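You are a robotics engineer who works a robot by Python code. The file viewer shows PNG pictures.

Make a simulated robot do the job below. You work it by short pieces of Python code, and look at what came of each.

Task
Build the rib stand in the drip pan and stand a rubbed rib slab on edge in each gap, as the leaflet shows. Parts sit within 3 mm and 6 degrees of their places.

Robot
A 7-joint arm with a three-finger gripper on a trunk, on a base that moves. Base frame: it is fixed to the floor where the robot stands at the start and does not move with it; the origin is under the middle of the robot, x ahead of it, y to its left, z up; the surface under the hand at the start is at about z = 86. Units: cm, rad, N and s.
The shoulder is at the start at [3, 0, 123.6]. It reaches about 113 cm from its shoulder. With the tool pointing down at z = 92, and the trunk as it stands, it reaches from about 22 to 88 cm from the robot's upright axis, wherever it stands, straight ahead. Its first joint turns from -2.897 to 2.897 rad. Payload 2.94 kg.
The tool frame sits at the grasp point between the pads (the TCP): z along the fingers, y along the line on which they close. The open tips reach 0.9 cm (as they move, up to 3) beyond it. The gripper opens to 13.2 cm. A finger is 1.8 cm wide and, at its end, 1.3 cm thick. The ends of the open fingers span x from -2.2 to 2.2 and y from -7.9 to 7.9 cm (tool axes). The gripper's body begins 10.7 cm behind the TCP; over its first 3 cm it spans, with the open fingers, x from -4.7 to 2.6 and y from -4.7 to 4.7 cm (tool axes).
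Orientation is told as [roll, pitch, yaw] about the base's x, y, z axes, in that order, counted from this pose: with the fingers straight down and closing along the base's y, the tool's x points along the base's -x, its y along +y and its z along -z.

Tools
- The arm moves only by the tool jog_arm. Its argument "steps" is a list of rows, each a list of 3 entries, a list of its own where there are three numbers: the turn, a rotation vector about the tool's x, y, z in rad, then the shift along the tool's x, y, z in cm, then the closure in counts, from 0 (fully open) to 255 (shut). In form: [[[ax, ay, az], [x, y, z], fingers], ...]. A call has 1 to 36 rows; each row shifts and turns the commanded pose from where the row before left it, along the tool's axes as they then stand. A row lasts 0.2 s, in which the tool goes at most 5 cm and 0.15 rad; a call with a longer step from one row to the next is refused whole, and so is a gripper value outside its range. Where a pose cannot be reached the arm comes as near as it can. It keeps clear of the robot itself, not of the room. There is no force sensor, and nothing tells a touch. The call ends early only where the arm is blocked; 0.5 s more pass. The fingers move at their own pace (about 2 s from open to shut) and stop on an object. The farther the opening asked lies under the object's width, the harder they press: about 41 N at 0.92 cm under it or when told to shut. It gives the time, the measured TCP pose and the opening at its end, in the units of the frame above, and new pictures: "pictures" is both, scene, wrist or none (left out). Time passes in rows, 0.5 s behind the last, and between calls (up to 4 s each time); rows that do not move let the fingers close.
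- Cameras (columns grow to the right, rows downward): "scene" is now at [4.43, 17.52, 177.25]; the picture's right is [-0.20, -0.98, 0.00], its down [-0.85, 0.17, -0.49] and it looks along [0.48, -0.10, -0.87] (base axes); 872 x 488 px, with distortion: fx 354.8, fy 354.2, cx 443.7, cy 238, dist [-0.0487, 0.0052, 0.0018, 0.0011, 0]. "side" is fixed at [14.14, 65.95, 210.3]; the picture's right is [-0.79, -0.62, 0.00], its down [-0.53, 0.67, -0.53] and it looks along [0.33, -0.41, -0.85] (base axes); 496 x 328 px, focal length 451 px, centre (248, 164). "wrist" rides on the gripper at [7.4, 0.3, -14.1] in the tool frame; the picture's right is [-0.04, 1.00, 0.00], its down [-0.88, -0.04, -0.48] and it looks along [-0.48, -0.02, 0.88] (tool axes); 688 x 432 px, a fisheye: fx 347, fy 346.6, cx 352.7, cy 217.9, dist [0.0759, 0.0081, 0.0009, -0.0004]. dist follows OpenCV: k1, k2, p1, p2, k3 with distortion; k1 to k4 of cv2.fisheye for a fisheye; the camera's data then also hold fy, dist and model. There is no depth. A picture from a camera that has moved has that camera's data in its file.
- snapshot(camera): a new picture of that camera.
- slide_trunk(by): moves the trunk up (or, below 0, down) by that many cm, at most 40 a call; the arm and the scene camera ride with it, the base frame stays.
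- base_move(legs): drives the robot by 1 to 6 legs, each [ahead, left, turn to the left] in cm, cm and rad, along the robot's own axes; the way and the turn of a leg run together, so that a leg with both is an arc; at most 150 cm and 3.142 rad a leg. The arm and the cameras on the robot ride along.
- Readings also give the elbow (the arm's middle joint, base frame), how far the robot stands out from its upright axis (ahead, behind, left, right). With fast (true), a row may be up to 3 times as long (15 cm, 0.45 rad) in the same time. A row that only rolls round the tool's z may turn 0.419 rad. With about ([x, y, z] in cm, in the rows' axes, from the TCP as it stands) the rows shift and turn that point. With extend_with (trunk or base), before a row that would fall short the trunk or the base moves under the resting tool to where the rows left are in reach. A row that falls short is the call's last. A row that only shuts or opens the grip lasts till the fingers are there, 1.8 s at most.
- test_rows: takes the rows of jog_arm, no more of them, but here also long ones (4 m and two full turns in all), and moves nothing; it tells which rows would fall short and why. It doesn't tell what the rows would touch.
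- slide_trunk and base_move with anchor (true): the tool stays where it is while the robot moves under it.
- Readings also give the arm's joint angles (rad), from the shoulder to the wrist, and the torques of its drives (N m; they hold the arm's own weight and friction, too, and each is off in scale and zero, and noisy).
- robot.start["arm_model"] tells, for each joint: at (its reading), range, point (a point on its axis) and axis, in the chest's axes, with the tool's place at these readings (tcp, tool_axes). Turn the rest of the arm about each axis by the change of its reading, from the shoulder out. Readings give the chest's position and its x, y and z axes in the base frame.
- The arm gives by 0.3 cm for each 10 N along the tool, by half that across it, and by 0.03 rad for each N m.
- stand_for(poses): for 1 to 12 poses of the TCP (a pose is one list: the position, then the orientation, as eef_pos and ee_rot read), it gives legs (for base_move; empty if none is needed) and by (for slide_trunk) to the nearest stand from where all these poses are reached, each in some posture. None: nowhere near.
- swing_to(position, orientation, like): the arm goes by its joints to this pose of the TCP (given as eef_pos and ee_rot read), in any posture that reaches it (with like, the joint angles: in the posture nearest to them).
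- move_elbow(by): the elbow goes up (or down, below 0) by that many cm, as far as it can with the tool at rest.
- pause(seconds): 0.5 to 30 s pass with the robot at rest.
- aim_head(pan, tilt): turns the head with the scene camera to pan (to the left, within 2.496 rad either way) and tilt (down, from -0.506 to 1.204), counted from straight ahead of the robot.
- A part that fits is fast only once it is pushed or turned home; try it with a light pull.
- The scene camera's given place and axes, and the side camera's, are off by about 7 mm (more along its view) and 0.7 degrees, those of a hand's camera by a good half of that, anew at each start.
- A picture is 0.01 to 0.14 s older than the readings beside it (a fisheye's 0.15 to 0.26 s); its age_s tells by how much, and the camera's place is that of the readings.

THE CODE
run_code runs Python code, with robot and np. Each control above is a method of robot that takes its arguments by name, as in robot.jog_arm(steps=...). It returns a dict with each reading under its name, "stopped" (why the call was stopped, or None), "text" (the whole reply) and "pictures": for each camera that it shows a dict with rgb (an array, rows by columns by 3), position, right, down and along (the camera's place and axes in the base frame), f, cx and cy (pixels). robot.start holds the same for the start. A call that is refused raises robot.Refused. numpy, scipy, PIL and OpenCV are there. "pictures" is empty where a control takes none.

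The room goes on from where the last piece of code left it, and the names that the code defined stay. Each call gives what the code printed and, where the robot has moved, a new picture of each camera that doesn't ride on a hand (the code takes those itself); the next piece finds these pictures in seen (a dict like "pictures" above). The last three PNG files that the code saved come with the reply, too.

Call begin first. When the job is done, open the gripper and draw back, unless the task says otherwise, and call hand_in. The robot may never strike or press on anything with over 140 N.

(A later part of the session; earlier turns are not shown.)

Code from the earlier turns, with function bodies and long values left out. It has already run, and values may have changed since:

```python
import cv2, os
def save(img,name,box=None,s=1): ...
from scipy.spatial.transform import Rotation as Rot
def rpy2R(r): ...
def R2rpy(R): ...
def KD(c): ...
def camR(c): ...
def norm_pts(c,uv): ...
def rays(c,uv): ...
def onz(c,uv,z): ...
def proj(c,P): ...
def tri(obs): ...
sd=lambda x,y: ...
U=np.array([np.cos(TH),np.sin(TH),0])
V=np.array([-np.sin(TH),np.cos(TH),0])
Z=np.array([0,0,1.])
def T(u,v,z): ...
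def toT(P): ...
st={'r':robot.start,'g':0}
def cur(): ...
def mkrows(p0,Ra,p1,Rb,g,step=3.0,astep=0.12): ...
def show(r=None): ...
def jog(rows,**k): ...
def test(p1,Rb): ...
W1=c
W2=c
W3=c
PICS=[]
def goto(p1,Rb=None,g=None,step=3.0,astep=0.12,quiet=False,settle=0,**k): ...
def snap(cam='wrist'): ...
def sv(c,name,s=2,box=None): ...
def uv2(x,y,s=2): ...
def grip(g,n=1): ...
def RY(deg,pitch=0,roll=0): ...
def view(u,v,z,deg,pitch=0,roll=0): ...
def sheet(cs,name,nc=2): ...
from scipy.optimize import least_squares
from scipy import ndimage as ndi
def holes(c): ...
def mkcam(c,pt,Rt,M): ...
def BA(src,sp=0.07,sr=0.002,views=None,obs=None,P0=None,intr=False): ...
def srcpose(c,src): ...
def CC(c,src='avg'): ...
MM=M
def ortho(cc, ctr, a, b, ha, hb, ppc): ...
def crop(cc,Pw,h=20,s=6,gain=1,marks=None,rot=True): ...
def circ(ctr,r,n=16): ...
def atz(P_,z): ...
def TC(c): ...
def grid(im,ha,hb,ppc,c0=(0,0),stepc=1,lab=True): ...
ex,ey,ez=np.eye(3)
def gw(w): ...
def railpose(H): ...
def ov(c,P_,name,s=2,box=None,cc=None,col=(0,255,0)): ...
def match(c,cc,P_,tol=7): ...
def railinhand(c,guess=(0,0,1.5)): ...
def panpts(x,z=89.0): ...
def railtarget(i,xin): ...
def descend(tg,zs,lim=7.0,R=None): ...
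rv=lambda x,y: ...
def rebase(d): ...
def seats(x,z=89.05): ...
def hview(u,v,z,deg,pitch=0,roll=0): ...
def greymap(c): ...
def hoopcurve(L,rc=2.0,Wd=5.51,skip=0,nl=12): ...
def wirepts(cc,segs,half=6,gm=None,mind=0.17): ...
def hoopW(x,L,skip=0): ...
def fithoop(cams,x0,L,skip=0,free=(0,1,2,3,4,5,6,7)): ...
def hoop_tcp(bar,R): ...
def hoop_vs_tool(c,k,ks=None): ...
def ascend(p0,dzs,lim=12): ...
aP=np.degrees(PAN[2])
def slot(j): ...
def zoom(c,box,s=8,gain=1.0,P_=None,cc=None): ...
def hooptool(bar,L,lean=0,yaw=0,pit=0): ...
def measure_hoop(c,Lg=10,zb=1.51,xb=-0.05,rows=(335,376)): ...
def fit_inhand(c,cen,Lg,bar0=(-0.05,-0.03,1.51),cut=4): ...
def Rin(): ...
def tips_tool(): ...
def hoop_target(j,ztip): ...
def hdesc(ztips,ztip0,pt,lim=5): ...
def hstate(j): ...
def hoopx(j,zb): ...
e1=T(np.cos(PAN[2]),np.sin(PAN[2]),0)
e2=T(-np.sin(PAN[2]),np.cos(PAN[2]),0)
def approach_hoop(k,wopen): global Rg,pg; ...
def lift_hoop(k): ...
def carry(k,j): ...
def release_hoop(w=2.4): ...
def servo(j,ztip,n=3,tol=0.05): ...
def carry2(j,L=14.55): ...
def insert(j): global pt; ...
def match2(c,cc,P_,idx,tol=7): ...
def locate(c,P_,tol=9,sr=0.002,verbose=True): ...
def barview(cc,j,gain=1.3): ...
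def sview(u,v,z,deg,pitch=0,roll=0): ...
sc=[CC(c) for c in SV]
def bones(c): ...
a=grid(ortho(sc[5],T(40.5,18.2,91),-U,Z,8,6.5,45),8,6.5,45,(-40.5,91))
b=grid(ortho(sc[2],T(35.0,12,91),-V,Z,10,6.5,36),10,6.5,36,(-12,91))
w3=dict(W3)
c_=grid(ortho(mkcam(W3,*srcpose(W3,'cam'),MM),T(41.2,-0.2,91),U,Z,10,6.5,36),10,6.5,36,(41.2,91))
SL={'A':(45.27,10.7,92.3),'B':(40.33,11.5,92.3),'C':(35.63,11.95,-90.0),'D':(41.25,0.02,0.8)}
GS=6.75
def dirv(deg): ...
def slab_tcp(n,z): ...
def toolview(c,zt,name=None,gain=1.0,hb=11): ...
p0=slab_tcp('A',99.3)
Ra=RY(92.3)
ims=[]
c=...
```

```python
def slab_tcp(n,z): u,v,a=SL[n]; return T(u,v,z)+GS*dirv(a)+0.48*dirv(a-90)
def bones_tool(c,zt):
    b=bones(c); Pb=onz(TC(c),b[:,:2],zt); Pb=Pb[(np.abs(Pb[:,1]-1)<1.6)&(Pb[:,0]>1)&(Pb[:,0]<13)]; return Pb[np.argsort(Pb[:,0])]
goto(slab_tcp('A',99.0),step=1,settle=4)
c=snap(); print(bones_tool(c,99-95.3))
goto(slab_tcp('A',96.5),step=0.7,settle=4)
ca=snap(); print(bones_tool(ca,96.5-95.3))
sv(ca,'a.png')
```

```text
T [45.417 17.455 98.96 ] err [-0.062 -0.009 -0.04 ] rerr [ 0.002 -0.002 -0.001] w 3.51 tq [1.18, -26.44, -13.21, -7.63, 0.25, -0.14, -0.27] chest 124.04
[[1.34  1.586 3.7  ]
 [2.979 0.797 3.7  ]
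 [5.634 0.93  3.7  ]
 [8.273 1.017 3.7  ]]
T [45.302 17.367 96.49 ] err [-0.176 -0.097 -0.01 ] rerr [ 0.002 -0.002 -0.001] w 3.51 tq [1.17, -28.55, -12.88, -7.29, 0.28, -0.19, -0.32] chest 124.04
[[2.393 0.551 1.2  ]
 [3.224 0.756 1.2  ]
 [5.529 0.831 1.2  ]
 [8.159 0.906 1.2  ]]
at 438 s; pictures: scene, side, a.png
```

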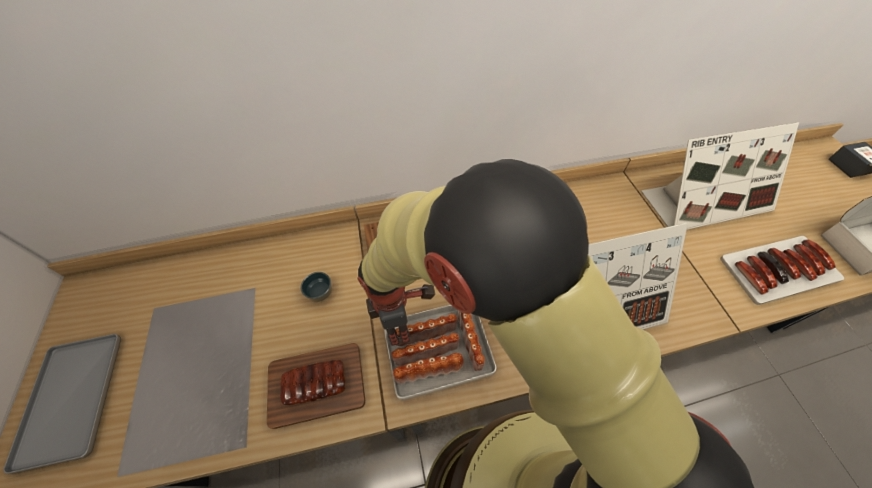

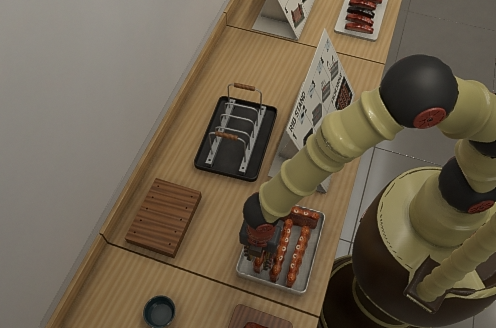

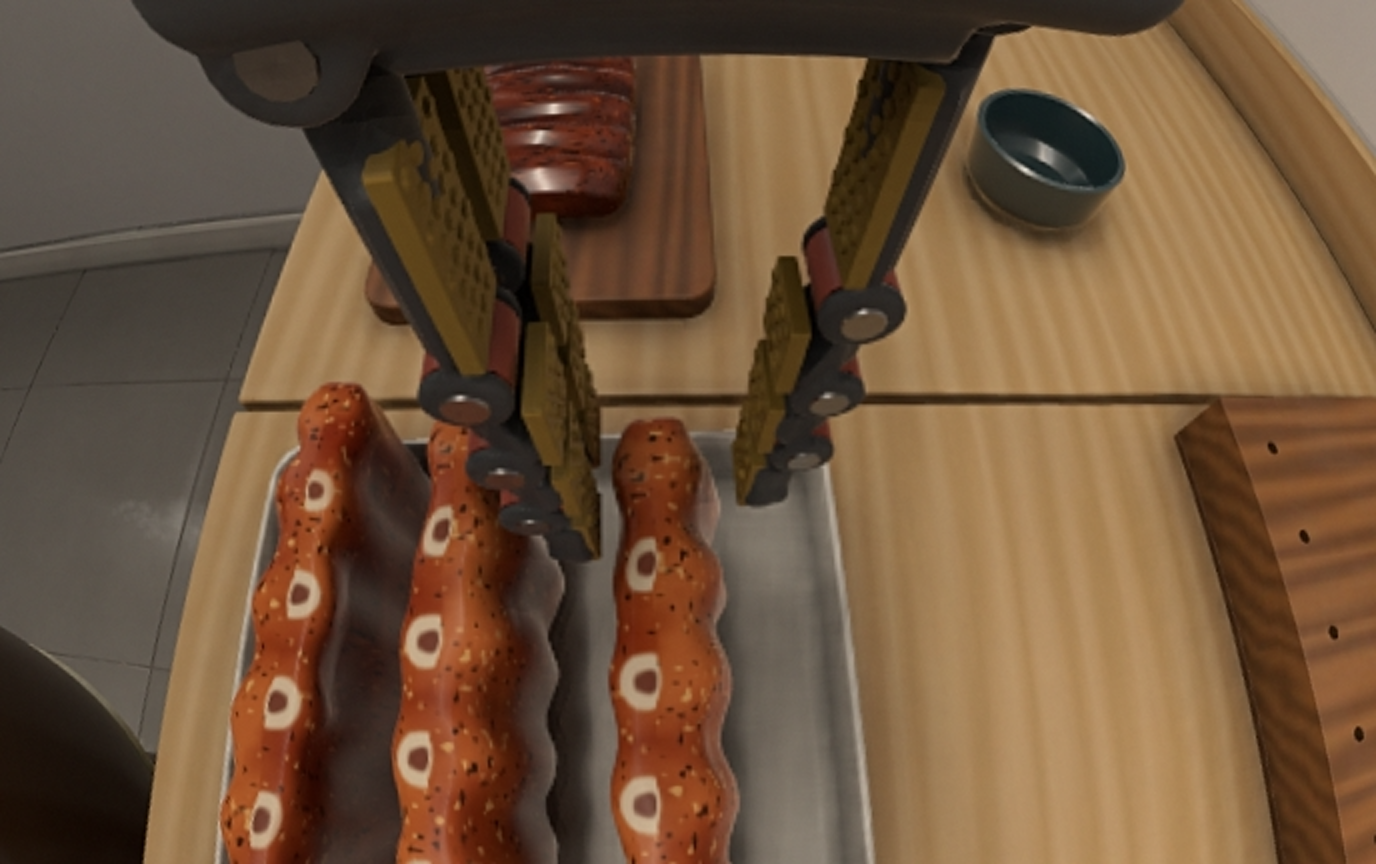

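```python
rebase(T(-0.08,0,0))
goto(slab_tcp('A',94.1),step=0.5,settle=4)
cb=snap(); print(bones_tool(cb,94.1-95.3))
print(grip(gw(2.9),2)); cc_=snap(); print(bones_tool(cc_,94.1-95.3))
print(grip(gw(2.4),2)); cd=snap(); print(bones_tool(cd,94.1-95.3))
print(grip(gw(1.6),2)); ce=snap(); print(bones_tool(ce,94.1-95.3))
show()
sheet([cb,cc_,cd,ce],'a.png')
```

```text
T [45.574 17.327 94.19 ] err [ 0.095 -0.137  0.09 ] rerr [ 0.002 -0.002 -0.001] w 3.51 tq [1.43, -29.37, -12.56, -7.07, 0.26, -0.17, -0.22] chest 124.04
[[ 2.404  0.8   -1.2  ]
 [ 3.186  0.951 -1.2  ]
 [ 5.515  1.03  -1.2  ]
 [ 8.157  1.114 -1.2  ]]
3.03
[[ 2.835  0.534 -1.2  ]
 [ 5.483  0.647 -1.2  ]
 [ 8.14   0.73  -1.2  ]]
2.99
[[ 2.866  0.496 -1.2  ]
 [ 5.515  0.578 -1.2  ]
 [ 8.182  0.592 -1.2  ]]
2.95
[[ 2.415  0.424 -1.2  ]
 [ 3.119  0.539 -1.2  ]
 [ 5.527  0.534 -1.2  ]
 [ 8.188  0.543 -1.2  ]]
t 443.6 pos [37.27, 31.31, 94.08] T [45.433 17.47  94.08 ] rot [-0.002, 0.0, 1.942] w 2.95 stop None
   q [-0.819, 0.225, 0.665, 1.808, -0.003, 0.435, -1.122] tq [2.75, -29.15, -13.55, -7.11, 0.2, -0.2, -0.38] elbow [22.27, 15.39, 156.97]
at 444 s; pictures: scene, side, a.png
```

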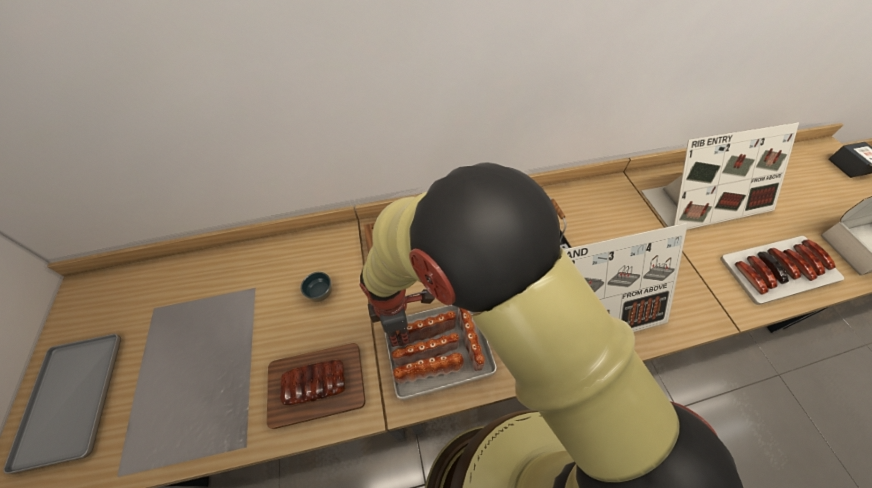

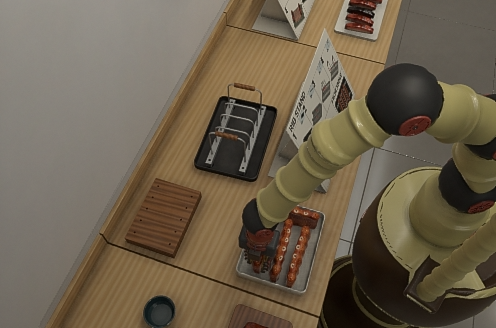

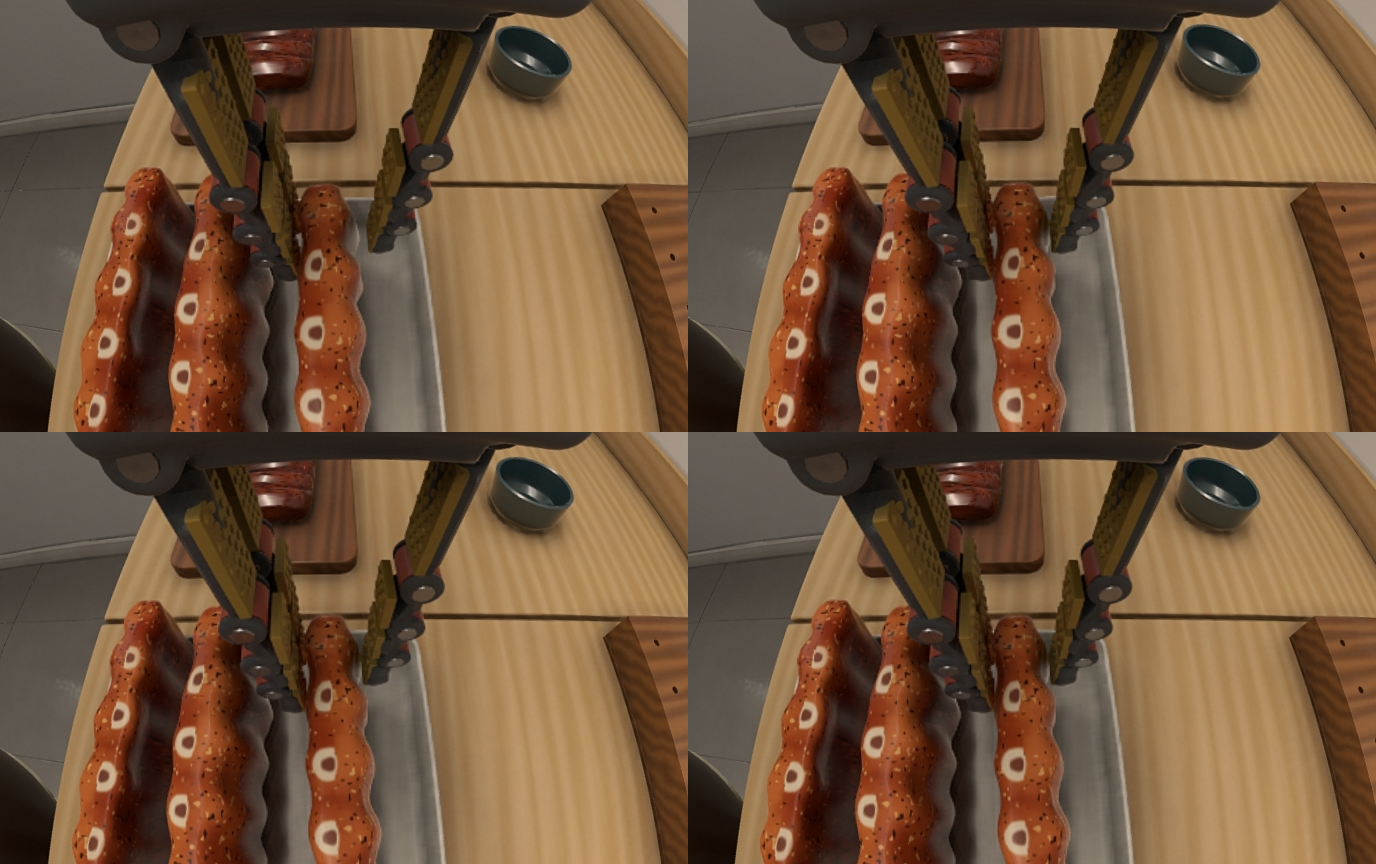

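```python
goto(slab_tcp('A',95.6),step=0.4,settle=4)
cf=snap(); print(bones_tool(cf,-1.2))
save(np.hstack([zoom(c,(250,150,420,432),2,1.4) for c in(cb,ce,cf)]).repeat(1,0),'b.png')
save(np.hstack([zoom(c,(270,170,400,300),5,1.6) for c in(cb,ce)]),'a.png')
```

```text
T [45.578 17.431 95.69 ] err [ 0.099 -0.033  0.09 ] rerr [0.003 0.001 0.   ] w 2.92 tq [0.9, -31.54, -13.03, -7.37, 0.04, -0.14, -0.22] chest 124.04
[[ 3.157  0.386 -1.2  ]
 [ 5.811  0.376 -1.2  ]
 [ 8.394  0.323 -1.2  ]]
at 445 s; pictures: scene, side, b.png, a.png
```

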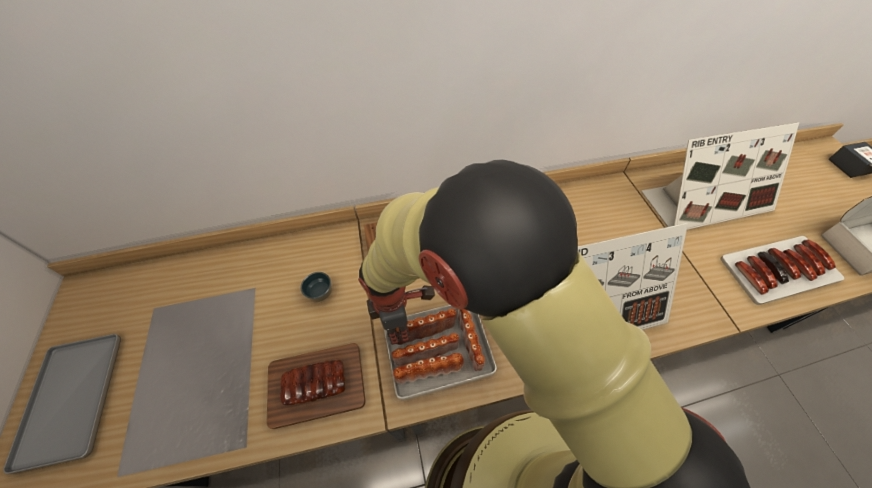

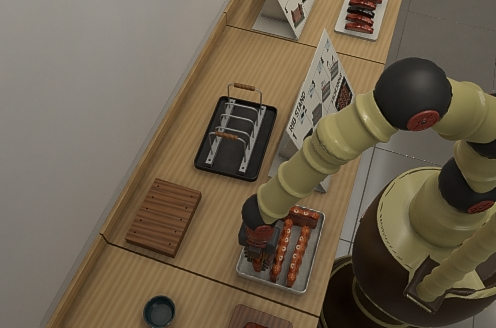

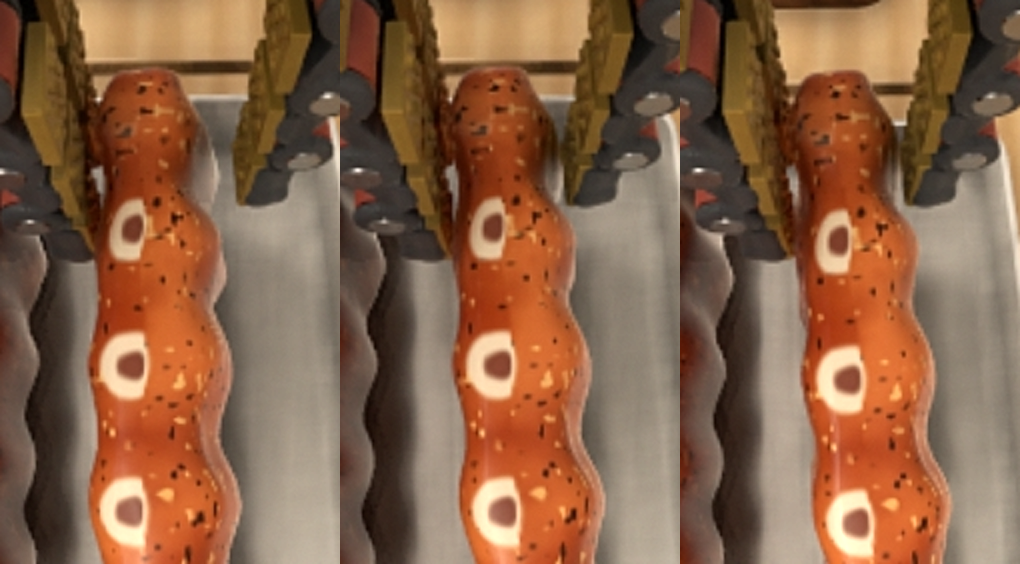

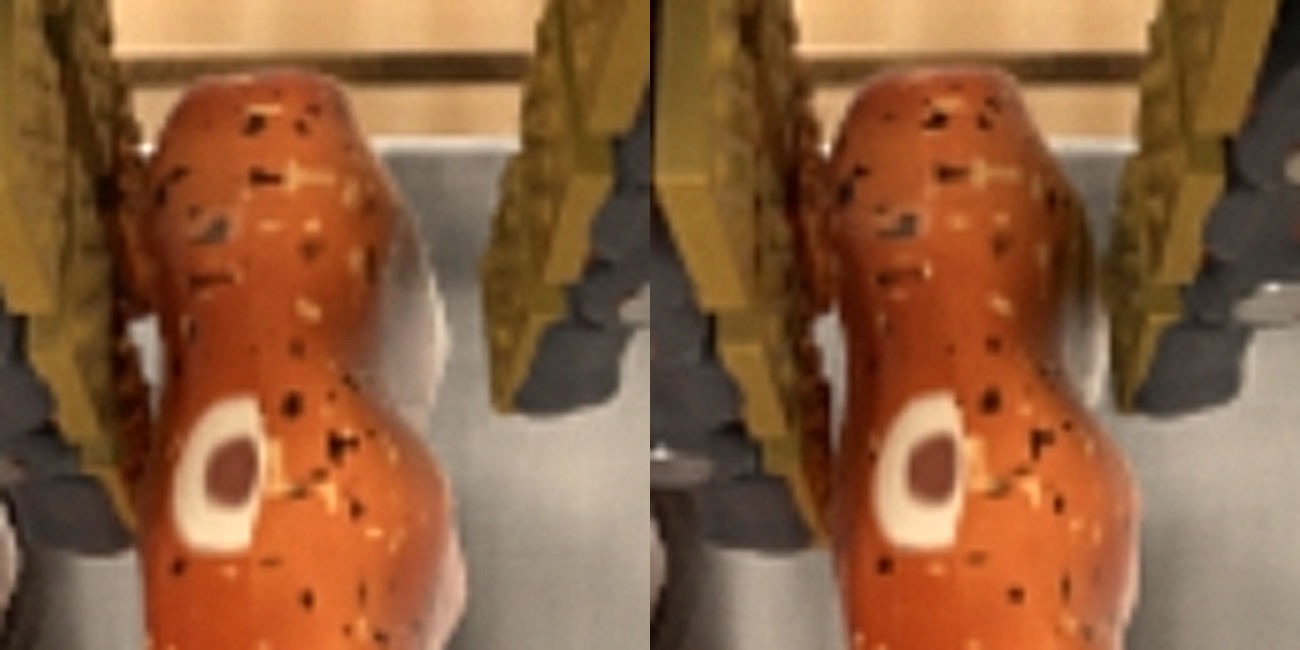

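```python
def dots(c):
    im=c['rgb'].astype(np.float32); out=[]
    wh=(im[...,2]/(im[...,0]+1)>0.6)&(im[...,0]>130)
    wh=ndi.binary_closing(wh,iterations=1)
    fl=ndi.binary_fill_holes(wh)&~wh; lab,n=ndi.label(fl)
    for i in range(1,n+1):
        m=lab==i
        if 12<m.sum()<400:
            col=np.median(im[m],0)
            if 0.35<col[2]/col[0]<0.65: yy,xx=np.nonzero(m); out.append([xx.mean(),yy.mean(),m.sum()])
    return np.array(out).reshape(-1,3)
def dt(c,zt=-1.2):
    b=dots(c); Pb=onz(TC(c),b[:,:2],zt); k=(np.abs(Pb[:,1]-0.5)<1.6); o=np.argsort(Pb[k,0]); return np.c_[Pb[k,:2],b[k,2]][o]
for c in(cb,ce,cf): print(dt(c).ravel())
goto(slab_tcp('A',96.6),step=0.3,settle=4)
cg=snap(); print(dt(cg).ravel())
s_=snap('scene'); d_=snap('side')
save(np.hstack([cv2.resize(s_['rgb'][280:400,370:500],None,fx=5,fy=5,interpolation=cv2.INTER_CUBIC),cv2.resize(d_['rgb'][180:300,215:345],None,fx=5,fy=5,interpolation=cv2.INTER_CUBIC)]),'a.png')
save(np.hstack([zoom(c,(250,150,420,432),2,1.4) for c in(ce,cf,cg)]),'b.png')
```

```text
[  5.526   0.928 166.      8.149   1.041 152.   ]
[  5.539   0.42  174.      8.177   0.444 159.   ]
Traceback (most recent call last):
  File "code65", line 14, in dt
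    b=dots(c); Pb=onz(TC(c),b[:,:2],zt); k=(np.abs(Pb[:,1]-0.5)<1.6); o=np.argsort(Pb[k,0]); return np.c_[Pb[k,:2],b[k,2]][o]
                  ~~~^^^^^^^^^^^^^^^^^^
  File "code2", line 22, in onz
    d=rays(c,uv); o=np.array(c['position'],float)
  File "code2", line 19, in rays
    n=norm_pts(c,uv); d=np.c_[n,np.ones(len(n))]@camR(c).T
  File "code2", line 17, in norm_pts
    return n.reshape(-1,2)
           ^^^^^^^^^
AttributeError: 'NoneType' object has no attribute 'reshape'
at 445 s; pictures: none, as the robot has not moved
```

```python
def dots(c):
    im=cv2.GaussianBlur(c['rgb'].astype(np.float32),(0,0),0.6); out=[]; R_=im[...,0]+1
    wh=(im[...,2]/R_>0.6)&(im[...,1]/R_>0.75)&(im[...,0]>120)
    mar=(im[...,2]/R_>0.33)&(im[...,1]/R_<0.68)&(im[...,1]/R_>0.35)&((im[...,1]-im[...,2])/R_<0.16)
    mar=ndi.binary_opening(mar,iterations=1); lab,n=ndi.label(mar)
    for i in range(1,n+1):
        m=lab==i
        if 8<m.sum()<400:
            ring=ndi.binary_dilation(m,iterations=4)&~ndi.binary_dilation(m,iterations=1)
            if wh[ring].mean()>0.35: yy,xx=np.nonzero(m); out.append([xx.mean(),yy.mean(),m.sum()])
    return np.array(out).reshape(-1,3)
for c in(cb,ce,cf): print(dt(c).ravel())
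goto(slab_tcp('A',96.6),step=0.3,settle=4)
cg=snap(); print(dt(cg).ravel())
s_=snap('scene'); d_=snap('side')
save(np.hstack([cv2.resize(s_['rgb'][280:400,370:500],None,fx=5,fy=5,interpolation=cv2.INTER_CUBIC),cv2.resize(d_['rgb'][180:300,215:345],None,fx=5,fy=5,interpolation=cv2.INTER_CUBIC)]),'a.png')
save(np.hstack([zoom(c,(250,150,420,432),2,1.4) for c in(ce,cf,cg)]),'b.png')
```

```text
[  8.152   1.034 109.   ]
[  8.178   0.45  109.   ]
[ 5.845  0.274 76.     8.39   0.234 98.   ]
T [45.571 17.349 96.69 ] err [ 0.092 -0.115  0.09 ] rerr [0.003 0.001 0.   ] w 2.92 tq [1.0, -31.01, -14.4, -8.29, 0.15, -0.22, -0.31] chest 124.04
[ 8.395  0.235 98.   ]
at 447 s; pictures: scene, side, a.png, b.png
```

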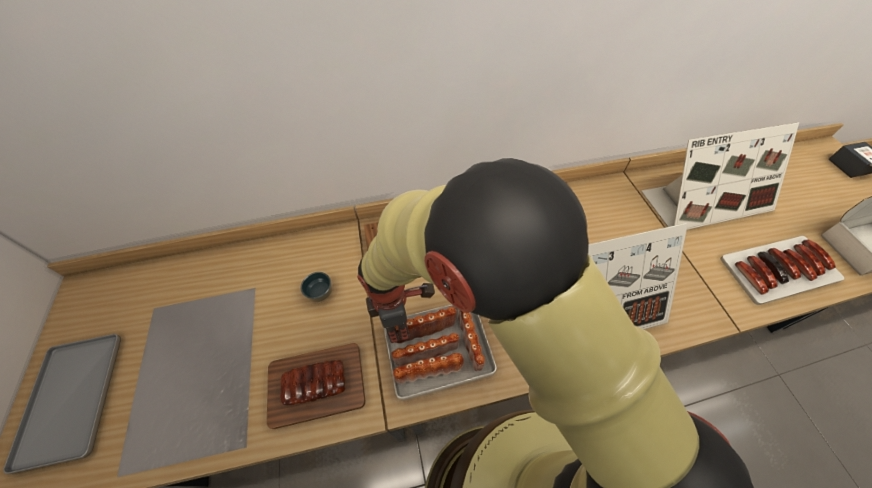

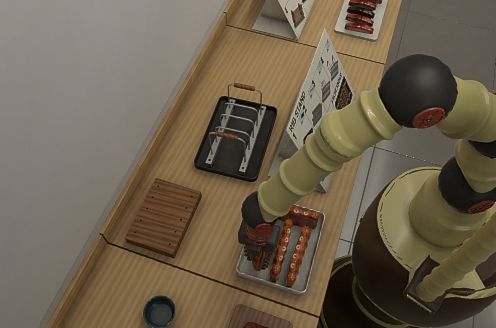

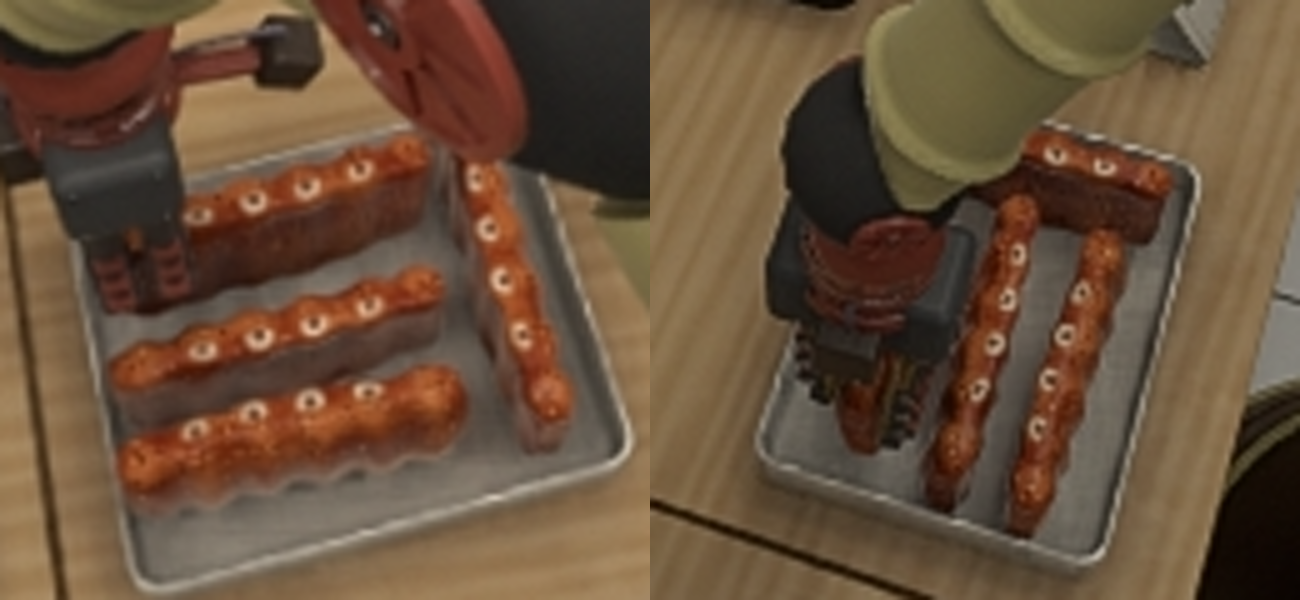

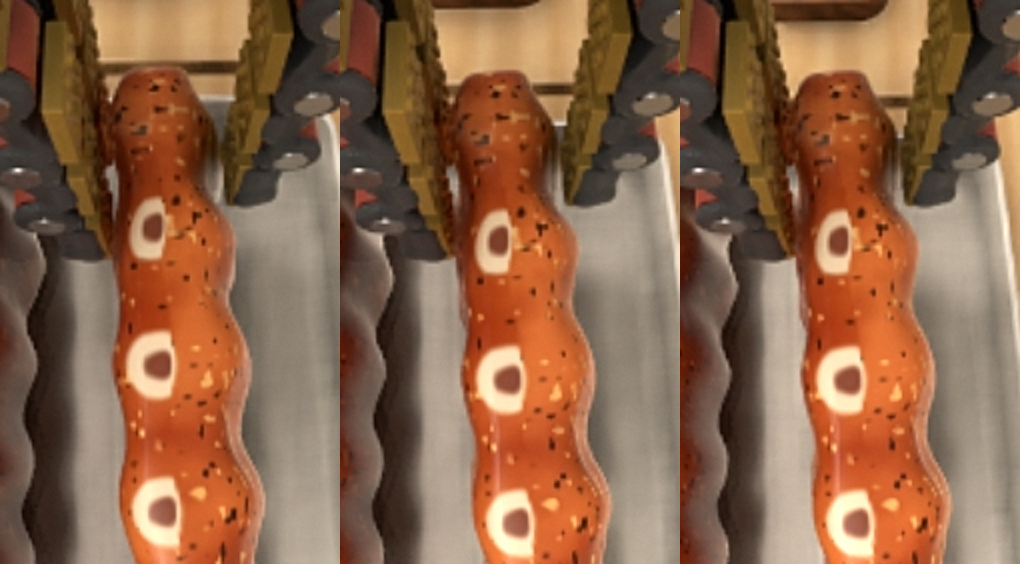

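```python
def rect(cc,p0,Ra,zpl,ppc=30):
    ctr=atz(p0,zpl)+4.5*Ra[:,0]
    im=ortho(cc,ctr,-Ra[:,1],-Ra[:,0],3.5,7,ppc)
    def back(xy): xy=np.array(xy).reshape(-1,2); return ctr+np.outer((xy[:,0]+0.5)/ppc-3.5,-Ra[:,1])+np.outer(7-(xy[:,1]+0.5)/ppc,-Ra[:,0])
    return im,back
def prep(im):
    g=np.log(im[...,1].astype(np.float32)+8); g=cv2.GaussianBlur(g,(0,0),1.0)-cv2.GaussianBlur(g,(0,0),5); return np.clip(128+g*220,0,255).astype(np.uint8)
def track(g0,g1,pts,sr=14,hw=8,thr=0.72,sh=(0,0)):
    out=[]
    for x,y in pts.astype(int):
        t=g0[y-hw:y+hw+1,x-hw:x+hw+1]; X,Y=x+sh[0],y+sh[1]
        if min(X,Y)<hw+sr or X+hw+sr>=g1.shape[1] or Y+hw+sr>=g1.shape[0]: out.append([np.nan]*2); continue
        s=cv2.matchTemplate(g1[Y-hw-sr:Y+hw+sr+1,X-hw-sr:X+hw+sr+1],t,cv2.TM_CCOEFF_NORMED); j,i=np.unravel_index(s.argmax(),s.shape)
        if s[j,i]<thr or i in(0,2*sr) or j in(0,2*sr): out.append([np.nan]*2); continue
        dx=(s[j,i-1]-s[j,i+1])/(2*(s[j,i-1]-2*s[j,i]+s[j,i+1])); dy=(s[j-1,i]-s[j+1,i])/(2*(s[j-1,i]-2*s[j,i]+s[j+1,i]))
        out.append([X+i-sr+dx,Y+j-sr+dy])
    return np.array(out)
def build_model(ref,others,p0,Ra):
    cams=[CC(c) for c in[ref]+others]; rs=[rect(cc,p0,Ra,94.8) for cc in cams]; gs=[prep(r[0]) for r in rs]
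    im=rs[0][0].astype(float); mask=((im[...,2]/(im[...,0]+1)<0.45)&(im[...,1]/(im[...,0]+1)<0.66)&(im[...,0]>50))
    mask=ndi.binary_fill_holes(ndi.binary_closing(mask,iterations=3)); mask[:,:int(1.6*30)]=0; mask[:,int(5.4*30):]=0
    mask=ndi.binary_erosion(mask,iterations=5); mask[:24]=0; mask[-24:]=0
    pts=np.round(cv2.goodFeaturesToTrack(gs[0],150,0.03,6,mask=mask.astype(np.uint8)).reshape(-1,2))
    tr=[pts]+[track(gs[0],g,pts) for g in gs[1:]]
    ok=np.array([~np.isnan(t[:,0]) for t in tr]); keep=ok.sum(0)>=max(3,len(cams)-3); pts=pts[keep]; ok=ok[:,keep]
    uv=[proj(cc,r[1](np.nan_to_num(t[keep]))) for cc,r,t in zip(cams,rs,tr)]
    P0=rs[0][1](pts); n=len(pts); d0=rays(cams[0],uv[0]); o0=cams[0]['position']; l0=np.linalg.norm(P0-o0,axis=1)
    def f(x):
        Pw=o0+d0*x[:n,None]; r=[]
        for k in range(1,len(cams)):
            cc=dict(cams[k]); cc['position']=cc['position']+x[n+3*(k-1):n+3*k]; r.append(((proj(cc,Pw)-uv[k])[ok[k]]/0.3).ravel())
        return np.r_[np.concatenate(r),x[n:]/0.06]
    s=least_squares(f,np.r_[l0,np.zeros(3*len(cams)-3)],loss='cauchy'); Pw=o0+d0*s.x[:n,None]
    print('model',n,'pts; med res',np.median(np.abs(s.fun)).round(2),'z range',np.percentile(Pw[:,2],[5,50,95]))
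    pt,Rt=srcpose(ref,'avg')
    return dict(P=Pw,pts=pts,g=gs[0],p0=p0,Ra=Ra,ref=ref,im=rs[0][0])
def slab_pose(md,c,sh=(0,0),sr=22):
    # pose of the slab in the tool: its frame is the tray pose of the grasp (origin at p0, axes Ra)
    pt,Rt=srcpose(md['ref'],'avg'); cc=mkcam(c,pt,Rt,MM); im,back=rect(cc,md['p0'],md['Ra'],94.8)
    t=track(md['g'],prep(im),md['pts'],sr=sr,sh=sh); ok=~np.isnan(t[:,0]); uv=proj(cc,back(t[ok])); Pl=(md['P'][ok]-md['p0'])@md['Ra']; tc=TC(c)
    f=lambda x:((proj(tc,x[:3]+Pl@Rot.from_rotvec(x[3:]).as_matrix().T)-uv)/0.3).ravel()
    s=least_squares(f,np.zeros(6),loss='soft_l1'); s=least_squares(f,s.x,loss='cauchy'); sd=np.sqrt(np.diag(np.linalg.inv(s.jac.T@s.jac)))
    print('slab in tool',ok.sum(),s.x,'sd',sd,'med',np.median(np.abs(s.fun)).round(2)); return s.x
i0=cb['id']; print([(c['id'],toT(c['cmd'][0]).round(1).tolist()) for c in PICS[i0-6:i0+1]])
mdA=build_model(cb,PICS[i0-6:i0],slab_tcp('A',94.1),RY(92.3))
for c in(cb,cc_,cd,ce,cf,cg): x=slab_pose(mdA,c)
im=cv2.resize(mdA['im'],None,fx=2.5,fy=2.5)
for q,Pw in zip(mdA['pts'],mdA['P']): cv2.putText(im,'%.1f'%(95.3-Pw[2]),(int(q[0]*2.5),int(q[1]*2.5)),0,0.35,(0,255,255),1)
save(im,'a.png')
```

```text
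[(120, [45.0, 17.4, 99.0]), (121, [47.1, 17.5, 99.3]), (122, [44.1, 17.4, 99.3]), (123, [42.3, 17.3, 99.3]), (124, [45.5, 17.5, 99.0]), (125, [45.5, 17.5, 96.5]), (126, [45.5, 17.5, 94.1])]
model 112 pts; med res 0.28 z range [94.726 95.064 95.24 ]
slab in tool 112 [-0.13   0.04   0.022 -0.001  0.003 -0.002] sd [0.003 0.004 0.006 0.005 0.002 0.   ] med 0.04
slab in tool 111 [-0.154 -0.275 -0.038 -0.038  0.002 -0.006] sd [0.004 0.007 0.007 0.006 0.002 0.001] med 0.3
slab in tool 109 [-0.137 -0.237 -0.034 -0.044  0.002 -0.027] sd [0.004 0.007 0.007 0.006 0.002 0.001] med 0.38
slab in tool 109 [-0.132 -0.232 -0.035 -0.045  0.002 -0.033] sd [0.004 0.007 0.008 0.007 0.003 0.001] med 0.39
slab in tool 81 [ 0.058 -0.256 -0.113 -0.052 -0.053 -0.058] sd [0.01  0.01  0.014 0.01  0.005 0.001] med 0.53
slab in tool 83 [ 0.064 -0.256 -0.112 -0.052 -0.054 -0.058] sd [0.008 0.009 0.013 0.009 0.005 0.001] med 0.51
at 447 s; pictures: a.png
```

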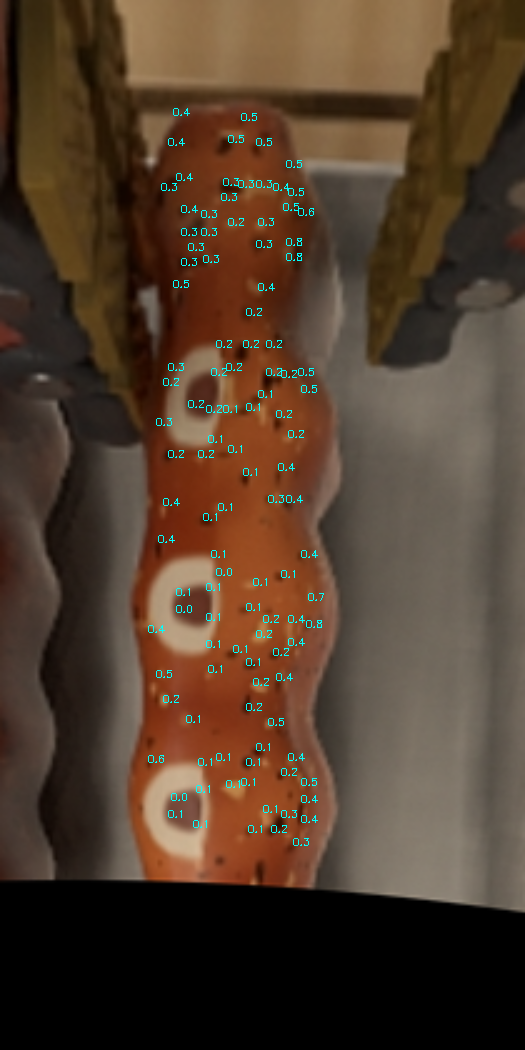

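```python
cw=mkcam(W2,*srcpose(W2,'cam'),MM)
# leaflet face plane from its corners
cs=[mkcam(c,*srcpose(c,'cam'),MM) for c in(W1,W2,W3)]
r2=lambda x,y:np.array([687.5-(x+0.5)/2,431.5-(y+0.5)/2])
Pa,ra=tri([(cs[0],r2(728,687)),(cs[1],r2(711,464)),(cs[2],r2(1053,454))])
Pb,rb=tri([(cs[0],r2(725,774)),(cs[1],r2(712,591)),(cs[2],r2(1036,574))])
Pc,rc_=tri([(cs[0],r2(962,663)),(cs[1],r2(1005,446)),(cs[2],r2(1259,438))])
Pd,rd=tri([(cs[0],r2(950,750)),(cs[1],r2(991,568)),(cs[2],r2(1233,546))])
print(toT([Pa,Pb,Pc,Pd]))
ax=(Pc+Pd-Pa-Pb); sc_=np.linalg.norm(ax)/2/24.46; ax/=np.linalg.norm(ax); up=(Pa+Pc-Pb-Pd); up-=ax*(up@ax); print(np.linalg.norm(up)/2/sc_); up/=np.linalg.norm(up)
im=ortho(cw,(Pa+Pb+Pc+Pd)/4,ax*sc_,up*sc_,14,10,45); save(grid(im,14,10,45),'a.png')
```

```text
[[ 37.333 -40.65   94.392]
 [ 34.768 -40.56   90.202]
 [ 37.585 -51.93   94.204]
 [ 35.208 -52.146  89.405]]
10.952074615013947
at 447 s; pictures: a.png
```

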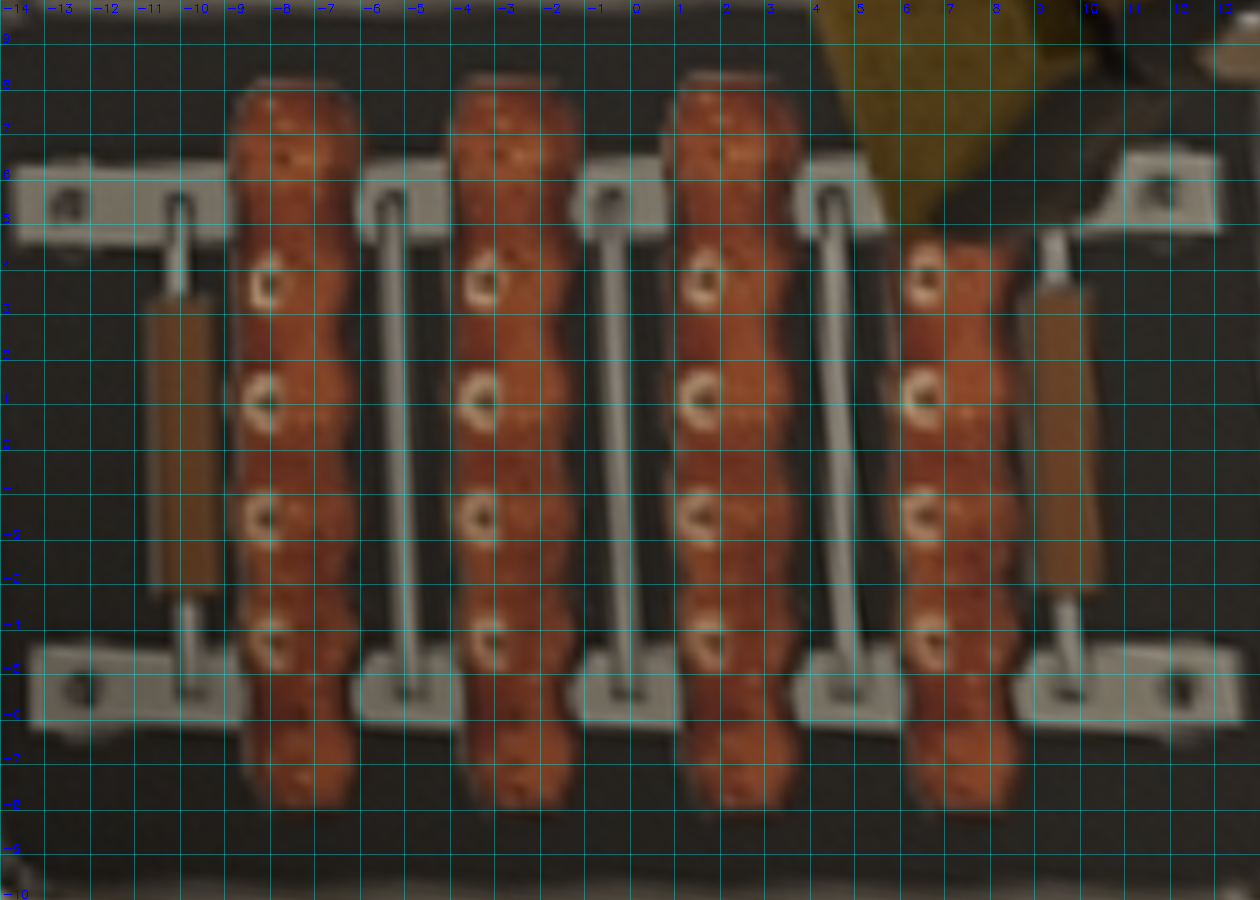

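```python
XC,YC=6.67,0.1
def gapc(g): return (slot(g)+slot(g+1))/2
def slab_target(g,x,d,zo):
    Rs=RY(aP); Rrel=Rot.from_rotvec(x[3:]).as_matrix(); R=Rs@Rrel.T
    org=atz(gapc(g)+d*e1,zo)-Rs@np.array([XC,YC,0])
    return org-R@x[:3],R
def rack(Pw,g): d_=np.array(Pw)-gapc(g); return np.c_[d_@e1,d_@e2,np.array(Pw)[...,2]]
FP=np.array([[2.2,1.5,2.85],[2.2,2.75,2.85],[2.35,2.2,0.3],[2.35,3.3,0],[2.35,3.3,-2.8],[2.4,3.7,-5.5],[0.9,-1.5,2.85],[0.9,-2.75,2.85],[1.05,-3.3,0]])
ptg,Rtg=slab_target(1,x,1.75,97.0); print(rack(ptg+FP@Rtg.T,1))
goto(slab_tcp('A',101),step=0.8,quiet=True)
goto(slab_tcp('A',113),step=1.5,settle=1)
goto(T(72,12,113),step=1.8,quiet=True)
goto(T(74,8,113),Rtg,step=1.5,astep=0.08,settle=3)
c=snap(); x=slab_pose(mdA,c,sh=(12,5))
s_=snap('scene'); d_=snap('side')
sv(c,'a.png')
def cropP(cam,Pw,h,s): 
    q=proj(cam,Pw)[0].astype(int); return cv2.resize(cam['rgb'][max(0,q[1]-h):q[1]+h,max(0,q[0]-h):q[0]+h],(2*h*s,2*h*s),interpolation=cv2.INTER_CUBIC)
pc=cur()[0]+cur()[1]@np.array([6.5,0,3])
save(np.hstack([cropP(s_,pc,60,5),cropP(d_,pc,60,5)]),'b.png')
```

```text
[[  6.225   1.628  94.065]
 [  6.296   2.875  93.998]
 [  6.257   2.464  96.578]
 [  6.336   3.575  96.818]
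 [  6.492   3.717  99.61 ]
 [  6.615   4.254 102.284]
 [  7.352  -1.44   94.157]
 [  7.281  -2.686  94.224]
 [  7.259  -3.082  97.103]]
T [ 45.547  17.463 112.88 ] err [ 0.068 -0.001 -0.12 ] rerr [0.003 0.002 0.   ] w 2.92 tq [0.74, -25.84, -13.8, -9.86, 0.17, -0.2, -0.37] chest 124.04
T [ 74.053   8.166 112.98 ] err [ 0.053  0.166 -0.02 ] rerr [-0.002 -0.001  0.002] w 2.92 tq [1.49, -46.86, -18.06, -11.6, 0.29, 0.22, -0.35] chest 124.01
slab in tool 96 [ 0.359 -0.24  -0.157 -0.013 -0.173 -0.064] sd [0.004 0.011 0.017 0.011 0.004 0.001] med 0.61
at 460 s; pictures: scene, side, a.png, b.png
```

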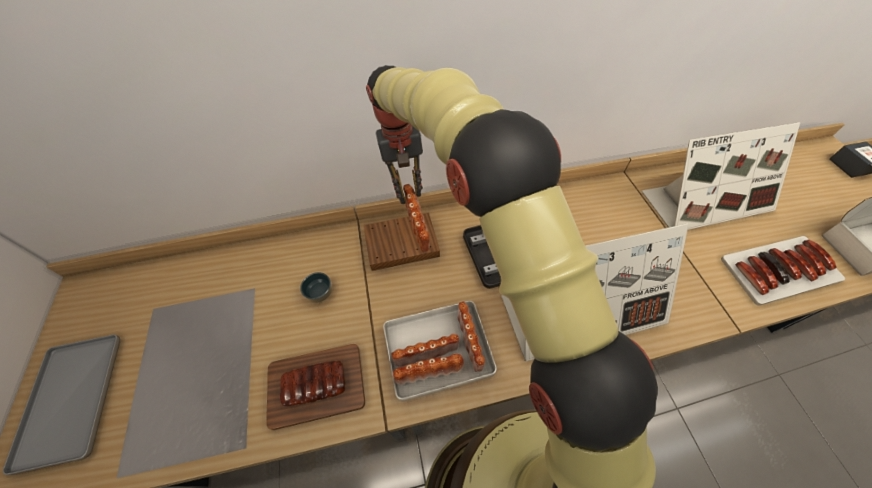

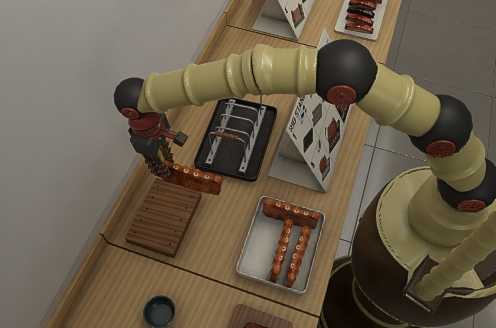

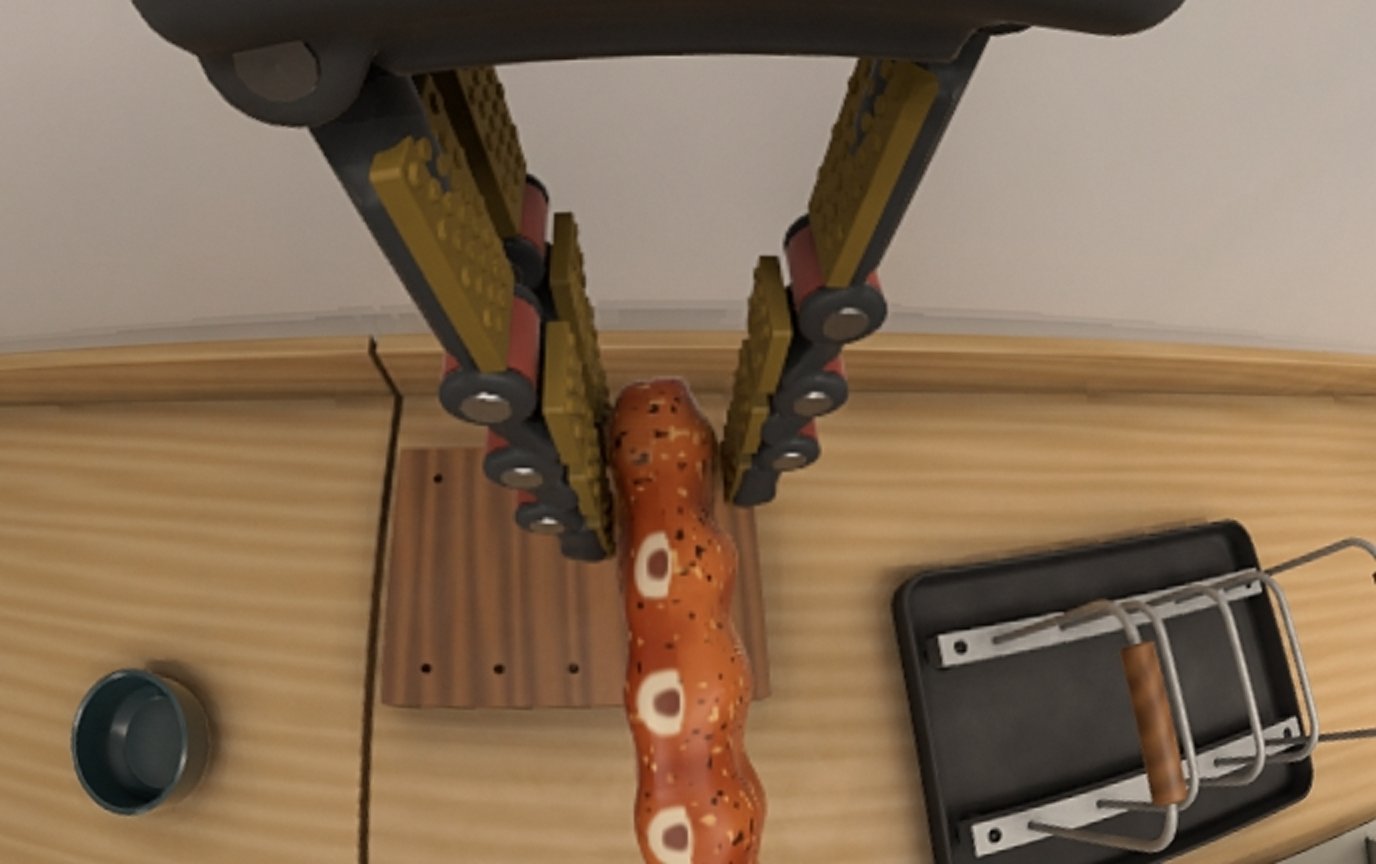

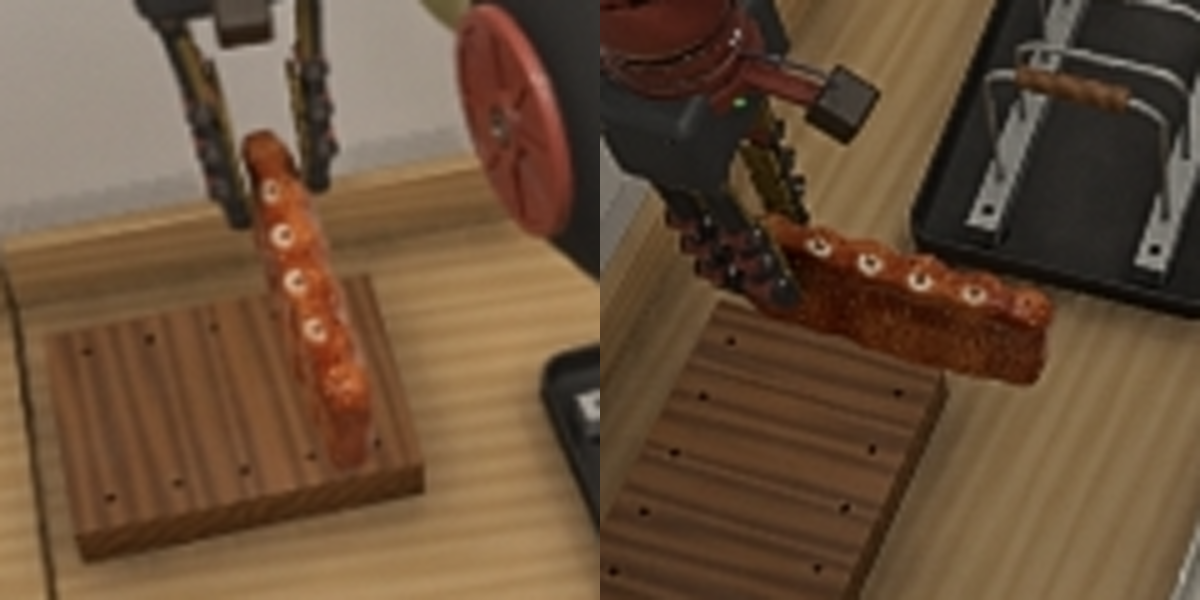

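```python
def smooth(p1,Rb=None,vmax=1.5,amax=0.06,settle=3,quiet=False):
    p0,Ra=st['cmd']; Rb=Ra if Rb is None else Rb; p1=np.array(p1,float)
    rv=Rot.from_matrix(Ra.T@Rb).as_rotvec(); d=p1-p0
    n=int(max(4,np.ceil(1.57*np.linalg.norm(d)/vmax),np.ceil(1.57*np.linalg.norm(rv)/amax)))
    if n>36-settle: n=max(36-settle,int(np.ceil(n/1.6)))
    if n>36-settle:
        smooth((p0+p1)/2,Ra@Rot.from_rotvec(rv/2).as_matrix(),vmax,amax,0,True); return smooth(p1,Rb,vmax,amax,settle,quiet)
    s=(1-np.cos(np.pi*np.arange(n+1)/n))/2; rows=[]
    for i in range(n):
        R=Ra@Rot.from_rotvec(rv*s[i]).as_matrix(); ds=s[i+1]-s[i]; rows.append([(rv*ds).tolist(),(R.T@d*ds).tolist(),int(st['g'])])
    r=jog(rows+[[[0,0,0],[0,0,0],int(st['g'])]]*settle)
    if r['stopped']: st['cmd']=cur(); show(); raise RuntimeError(r['stopped'])
    st['cmd']=(p1,Rb); pm,Rm=cur()
    if not quiet: print('T',toT(pm),'err',toT(pm-p1),'rerr',toT(Rot.from_matrix(Rm@Rb.T).as_rotvec()),'w',r['grip_width'],'tq',r['joint torques'])
    return r
def slab_pose(md,c,x0=None,sr=16,verbose=True):
    tc=TC(c); Pl0=(md['P']-md['p0'])@md['Ra']; x=np.zeros(6) if x0 is None else np.array(x0,float)
    pt,Rt=srcpose(md['ref'],'avg')
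    for it,srr in enumerate((sr,8)):
        Rr=Rot.from_rotvec(x[3:]).as_matrix(); Rv=md['Ra']@Rr.T; cc=mkcam(c,md['p0']-Rv@x[:3],Rv,MM)   # camera as if the slab had stayed put
        im,back=rect(cc,md['p0'],md['Ra'],94.8)
        t=track(md['g'],prep(im),md['pts'],sr=srr); ok=~np.isnan(t[:,0]); uv=proj(cc,back(t[ok])); Pl=Pl0[ok]
        f=lambda y:((proj(tc,y[:3]+Pl@Rot.from_rotvec(y[3:]).as_matrix().T)-uv)/0.3).ravel()
        s=least_squares(f,x,loss='soft_l1'); s=least_squares(f,s.x,loss='cauchy'); x=s.x
    if verbose: print('slab in tool',ok.sum(),x,'med',np.median(np.abs(s.fun)).round(2))
    return x
x=slab_pose(mdA,c,x); x[3]=(x[3]-0.05)/2
ptg,Rtg=slab_target(1,x,1.55,97.0); print(rack(ptg+FP@Rtg.T,1)); print(test(ptg,Rtg))
smooth(ptg+15.5*Z,Rtg,vmax=2)
c=snap(); x=slab_pose(mdA,c,x); sv(c,'a.png')
```

```text
slab in tool 98 [ 0.357 -0.235 -0.147 -0.021 -0.17  -0.063] med 0.41
[[  6.002   1.661  94.287]
 [  6.077   2.908  94.236]
 [  6.33    2.446  96.795]
 [  6.447   3.552  97.046]
 [  6.923   3.637  99.803]
 [  7.358   4.12  102.455]
 [  7.101  -1.416  94.191]
 [  7.026  -2.663  94.242]
 [  7.33   -3.116  97.097]]
every row is in reach
T [ 74.469 -15.108 112.39 ] err [ 0.161 -0.132  0.104] rerr [-0.002 -0.002 -0.002] w 2.92 tq [1.28, -49.91, -17.55, -11.38, 0.08, 0.39, -0.25]
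slab in tool 95 [ 0.442 -0.227 -0.14  -0.006 -0.199 -0.063] med 0.42
at 464 s; pictures: scene, side, a.png
```

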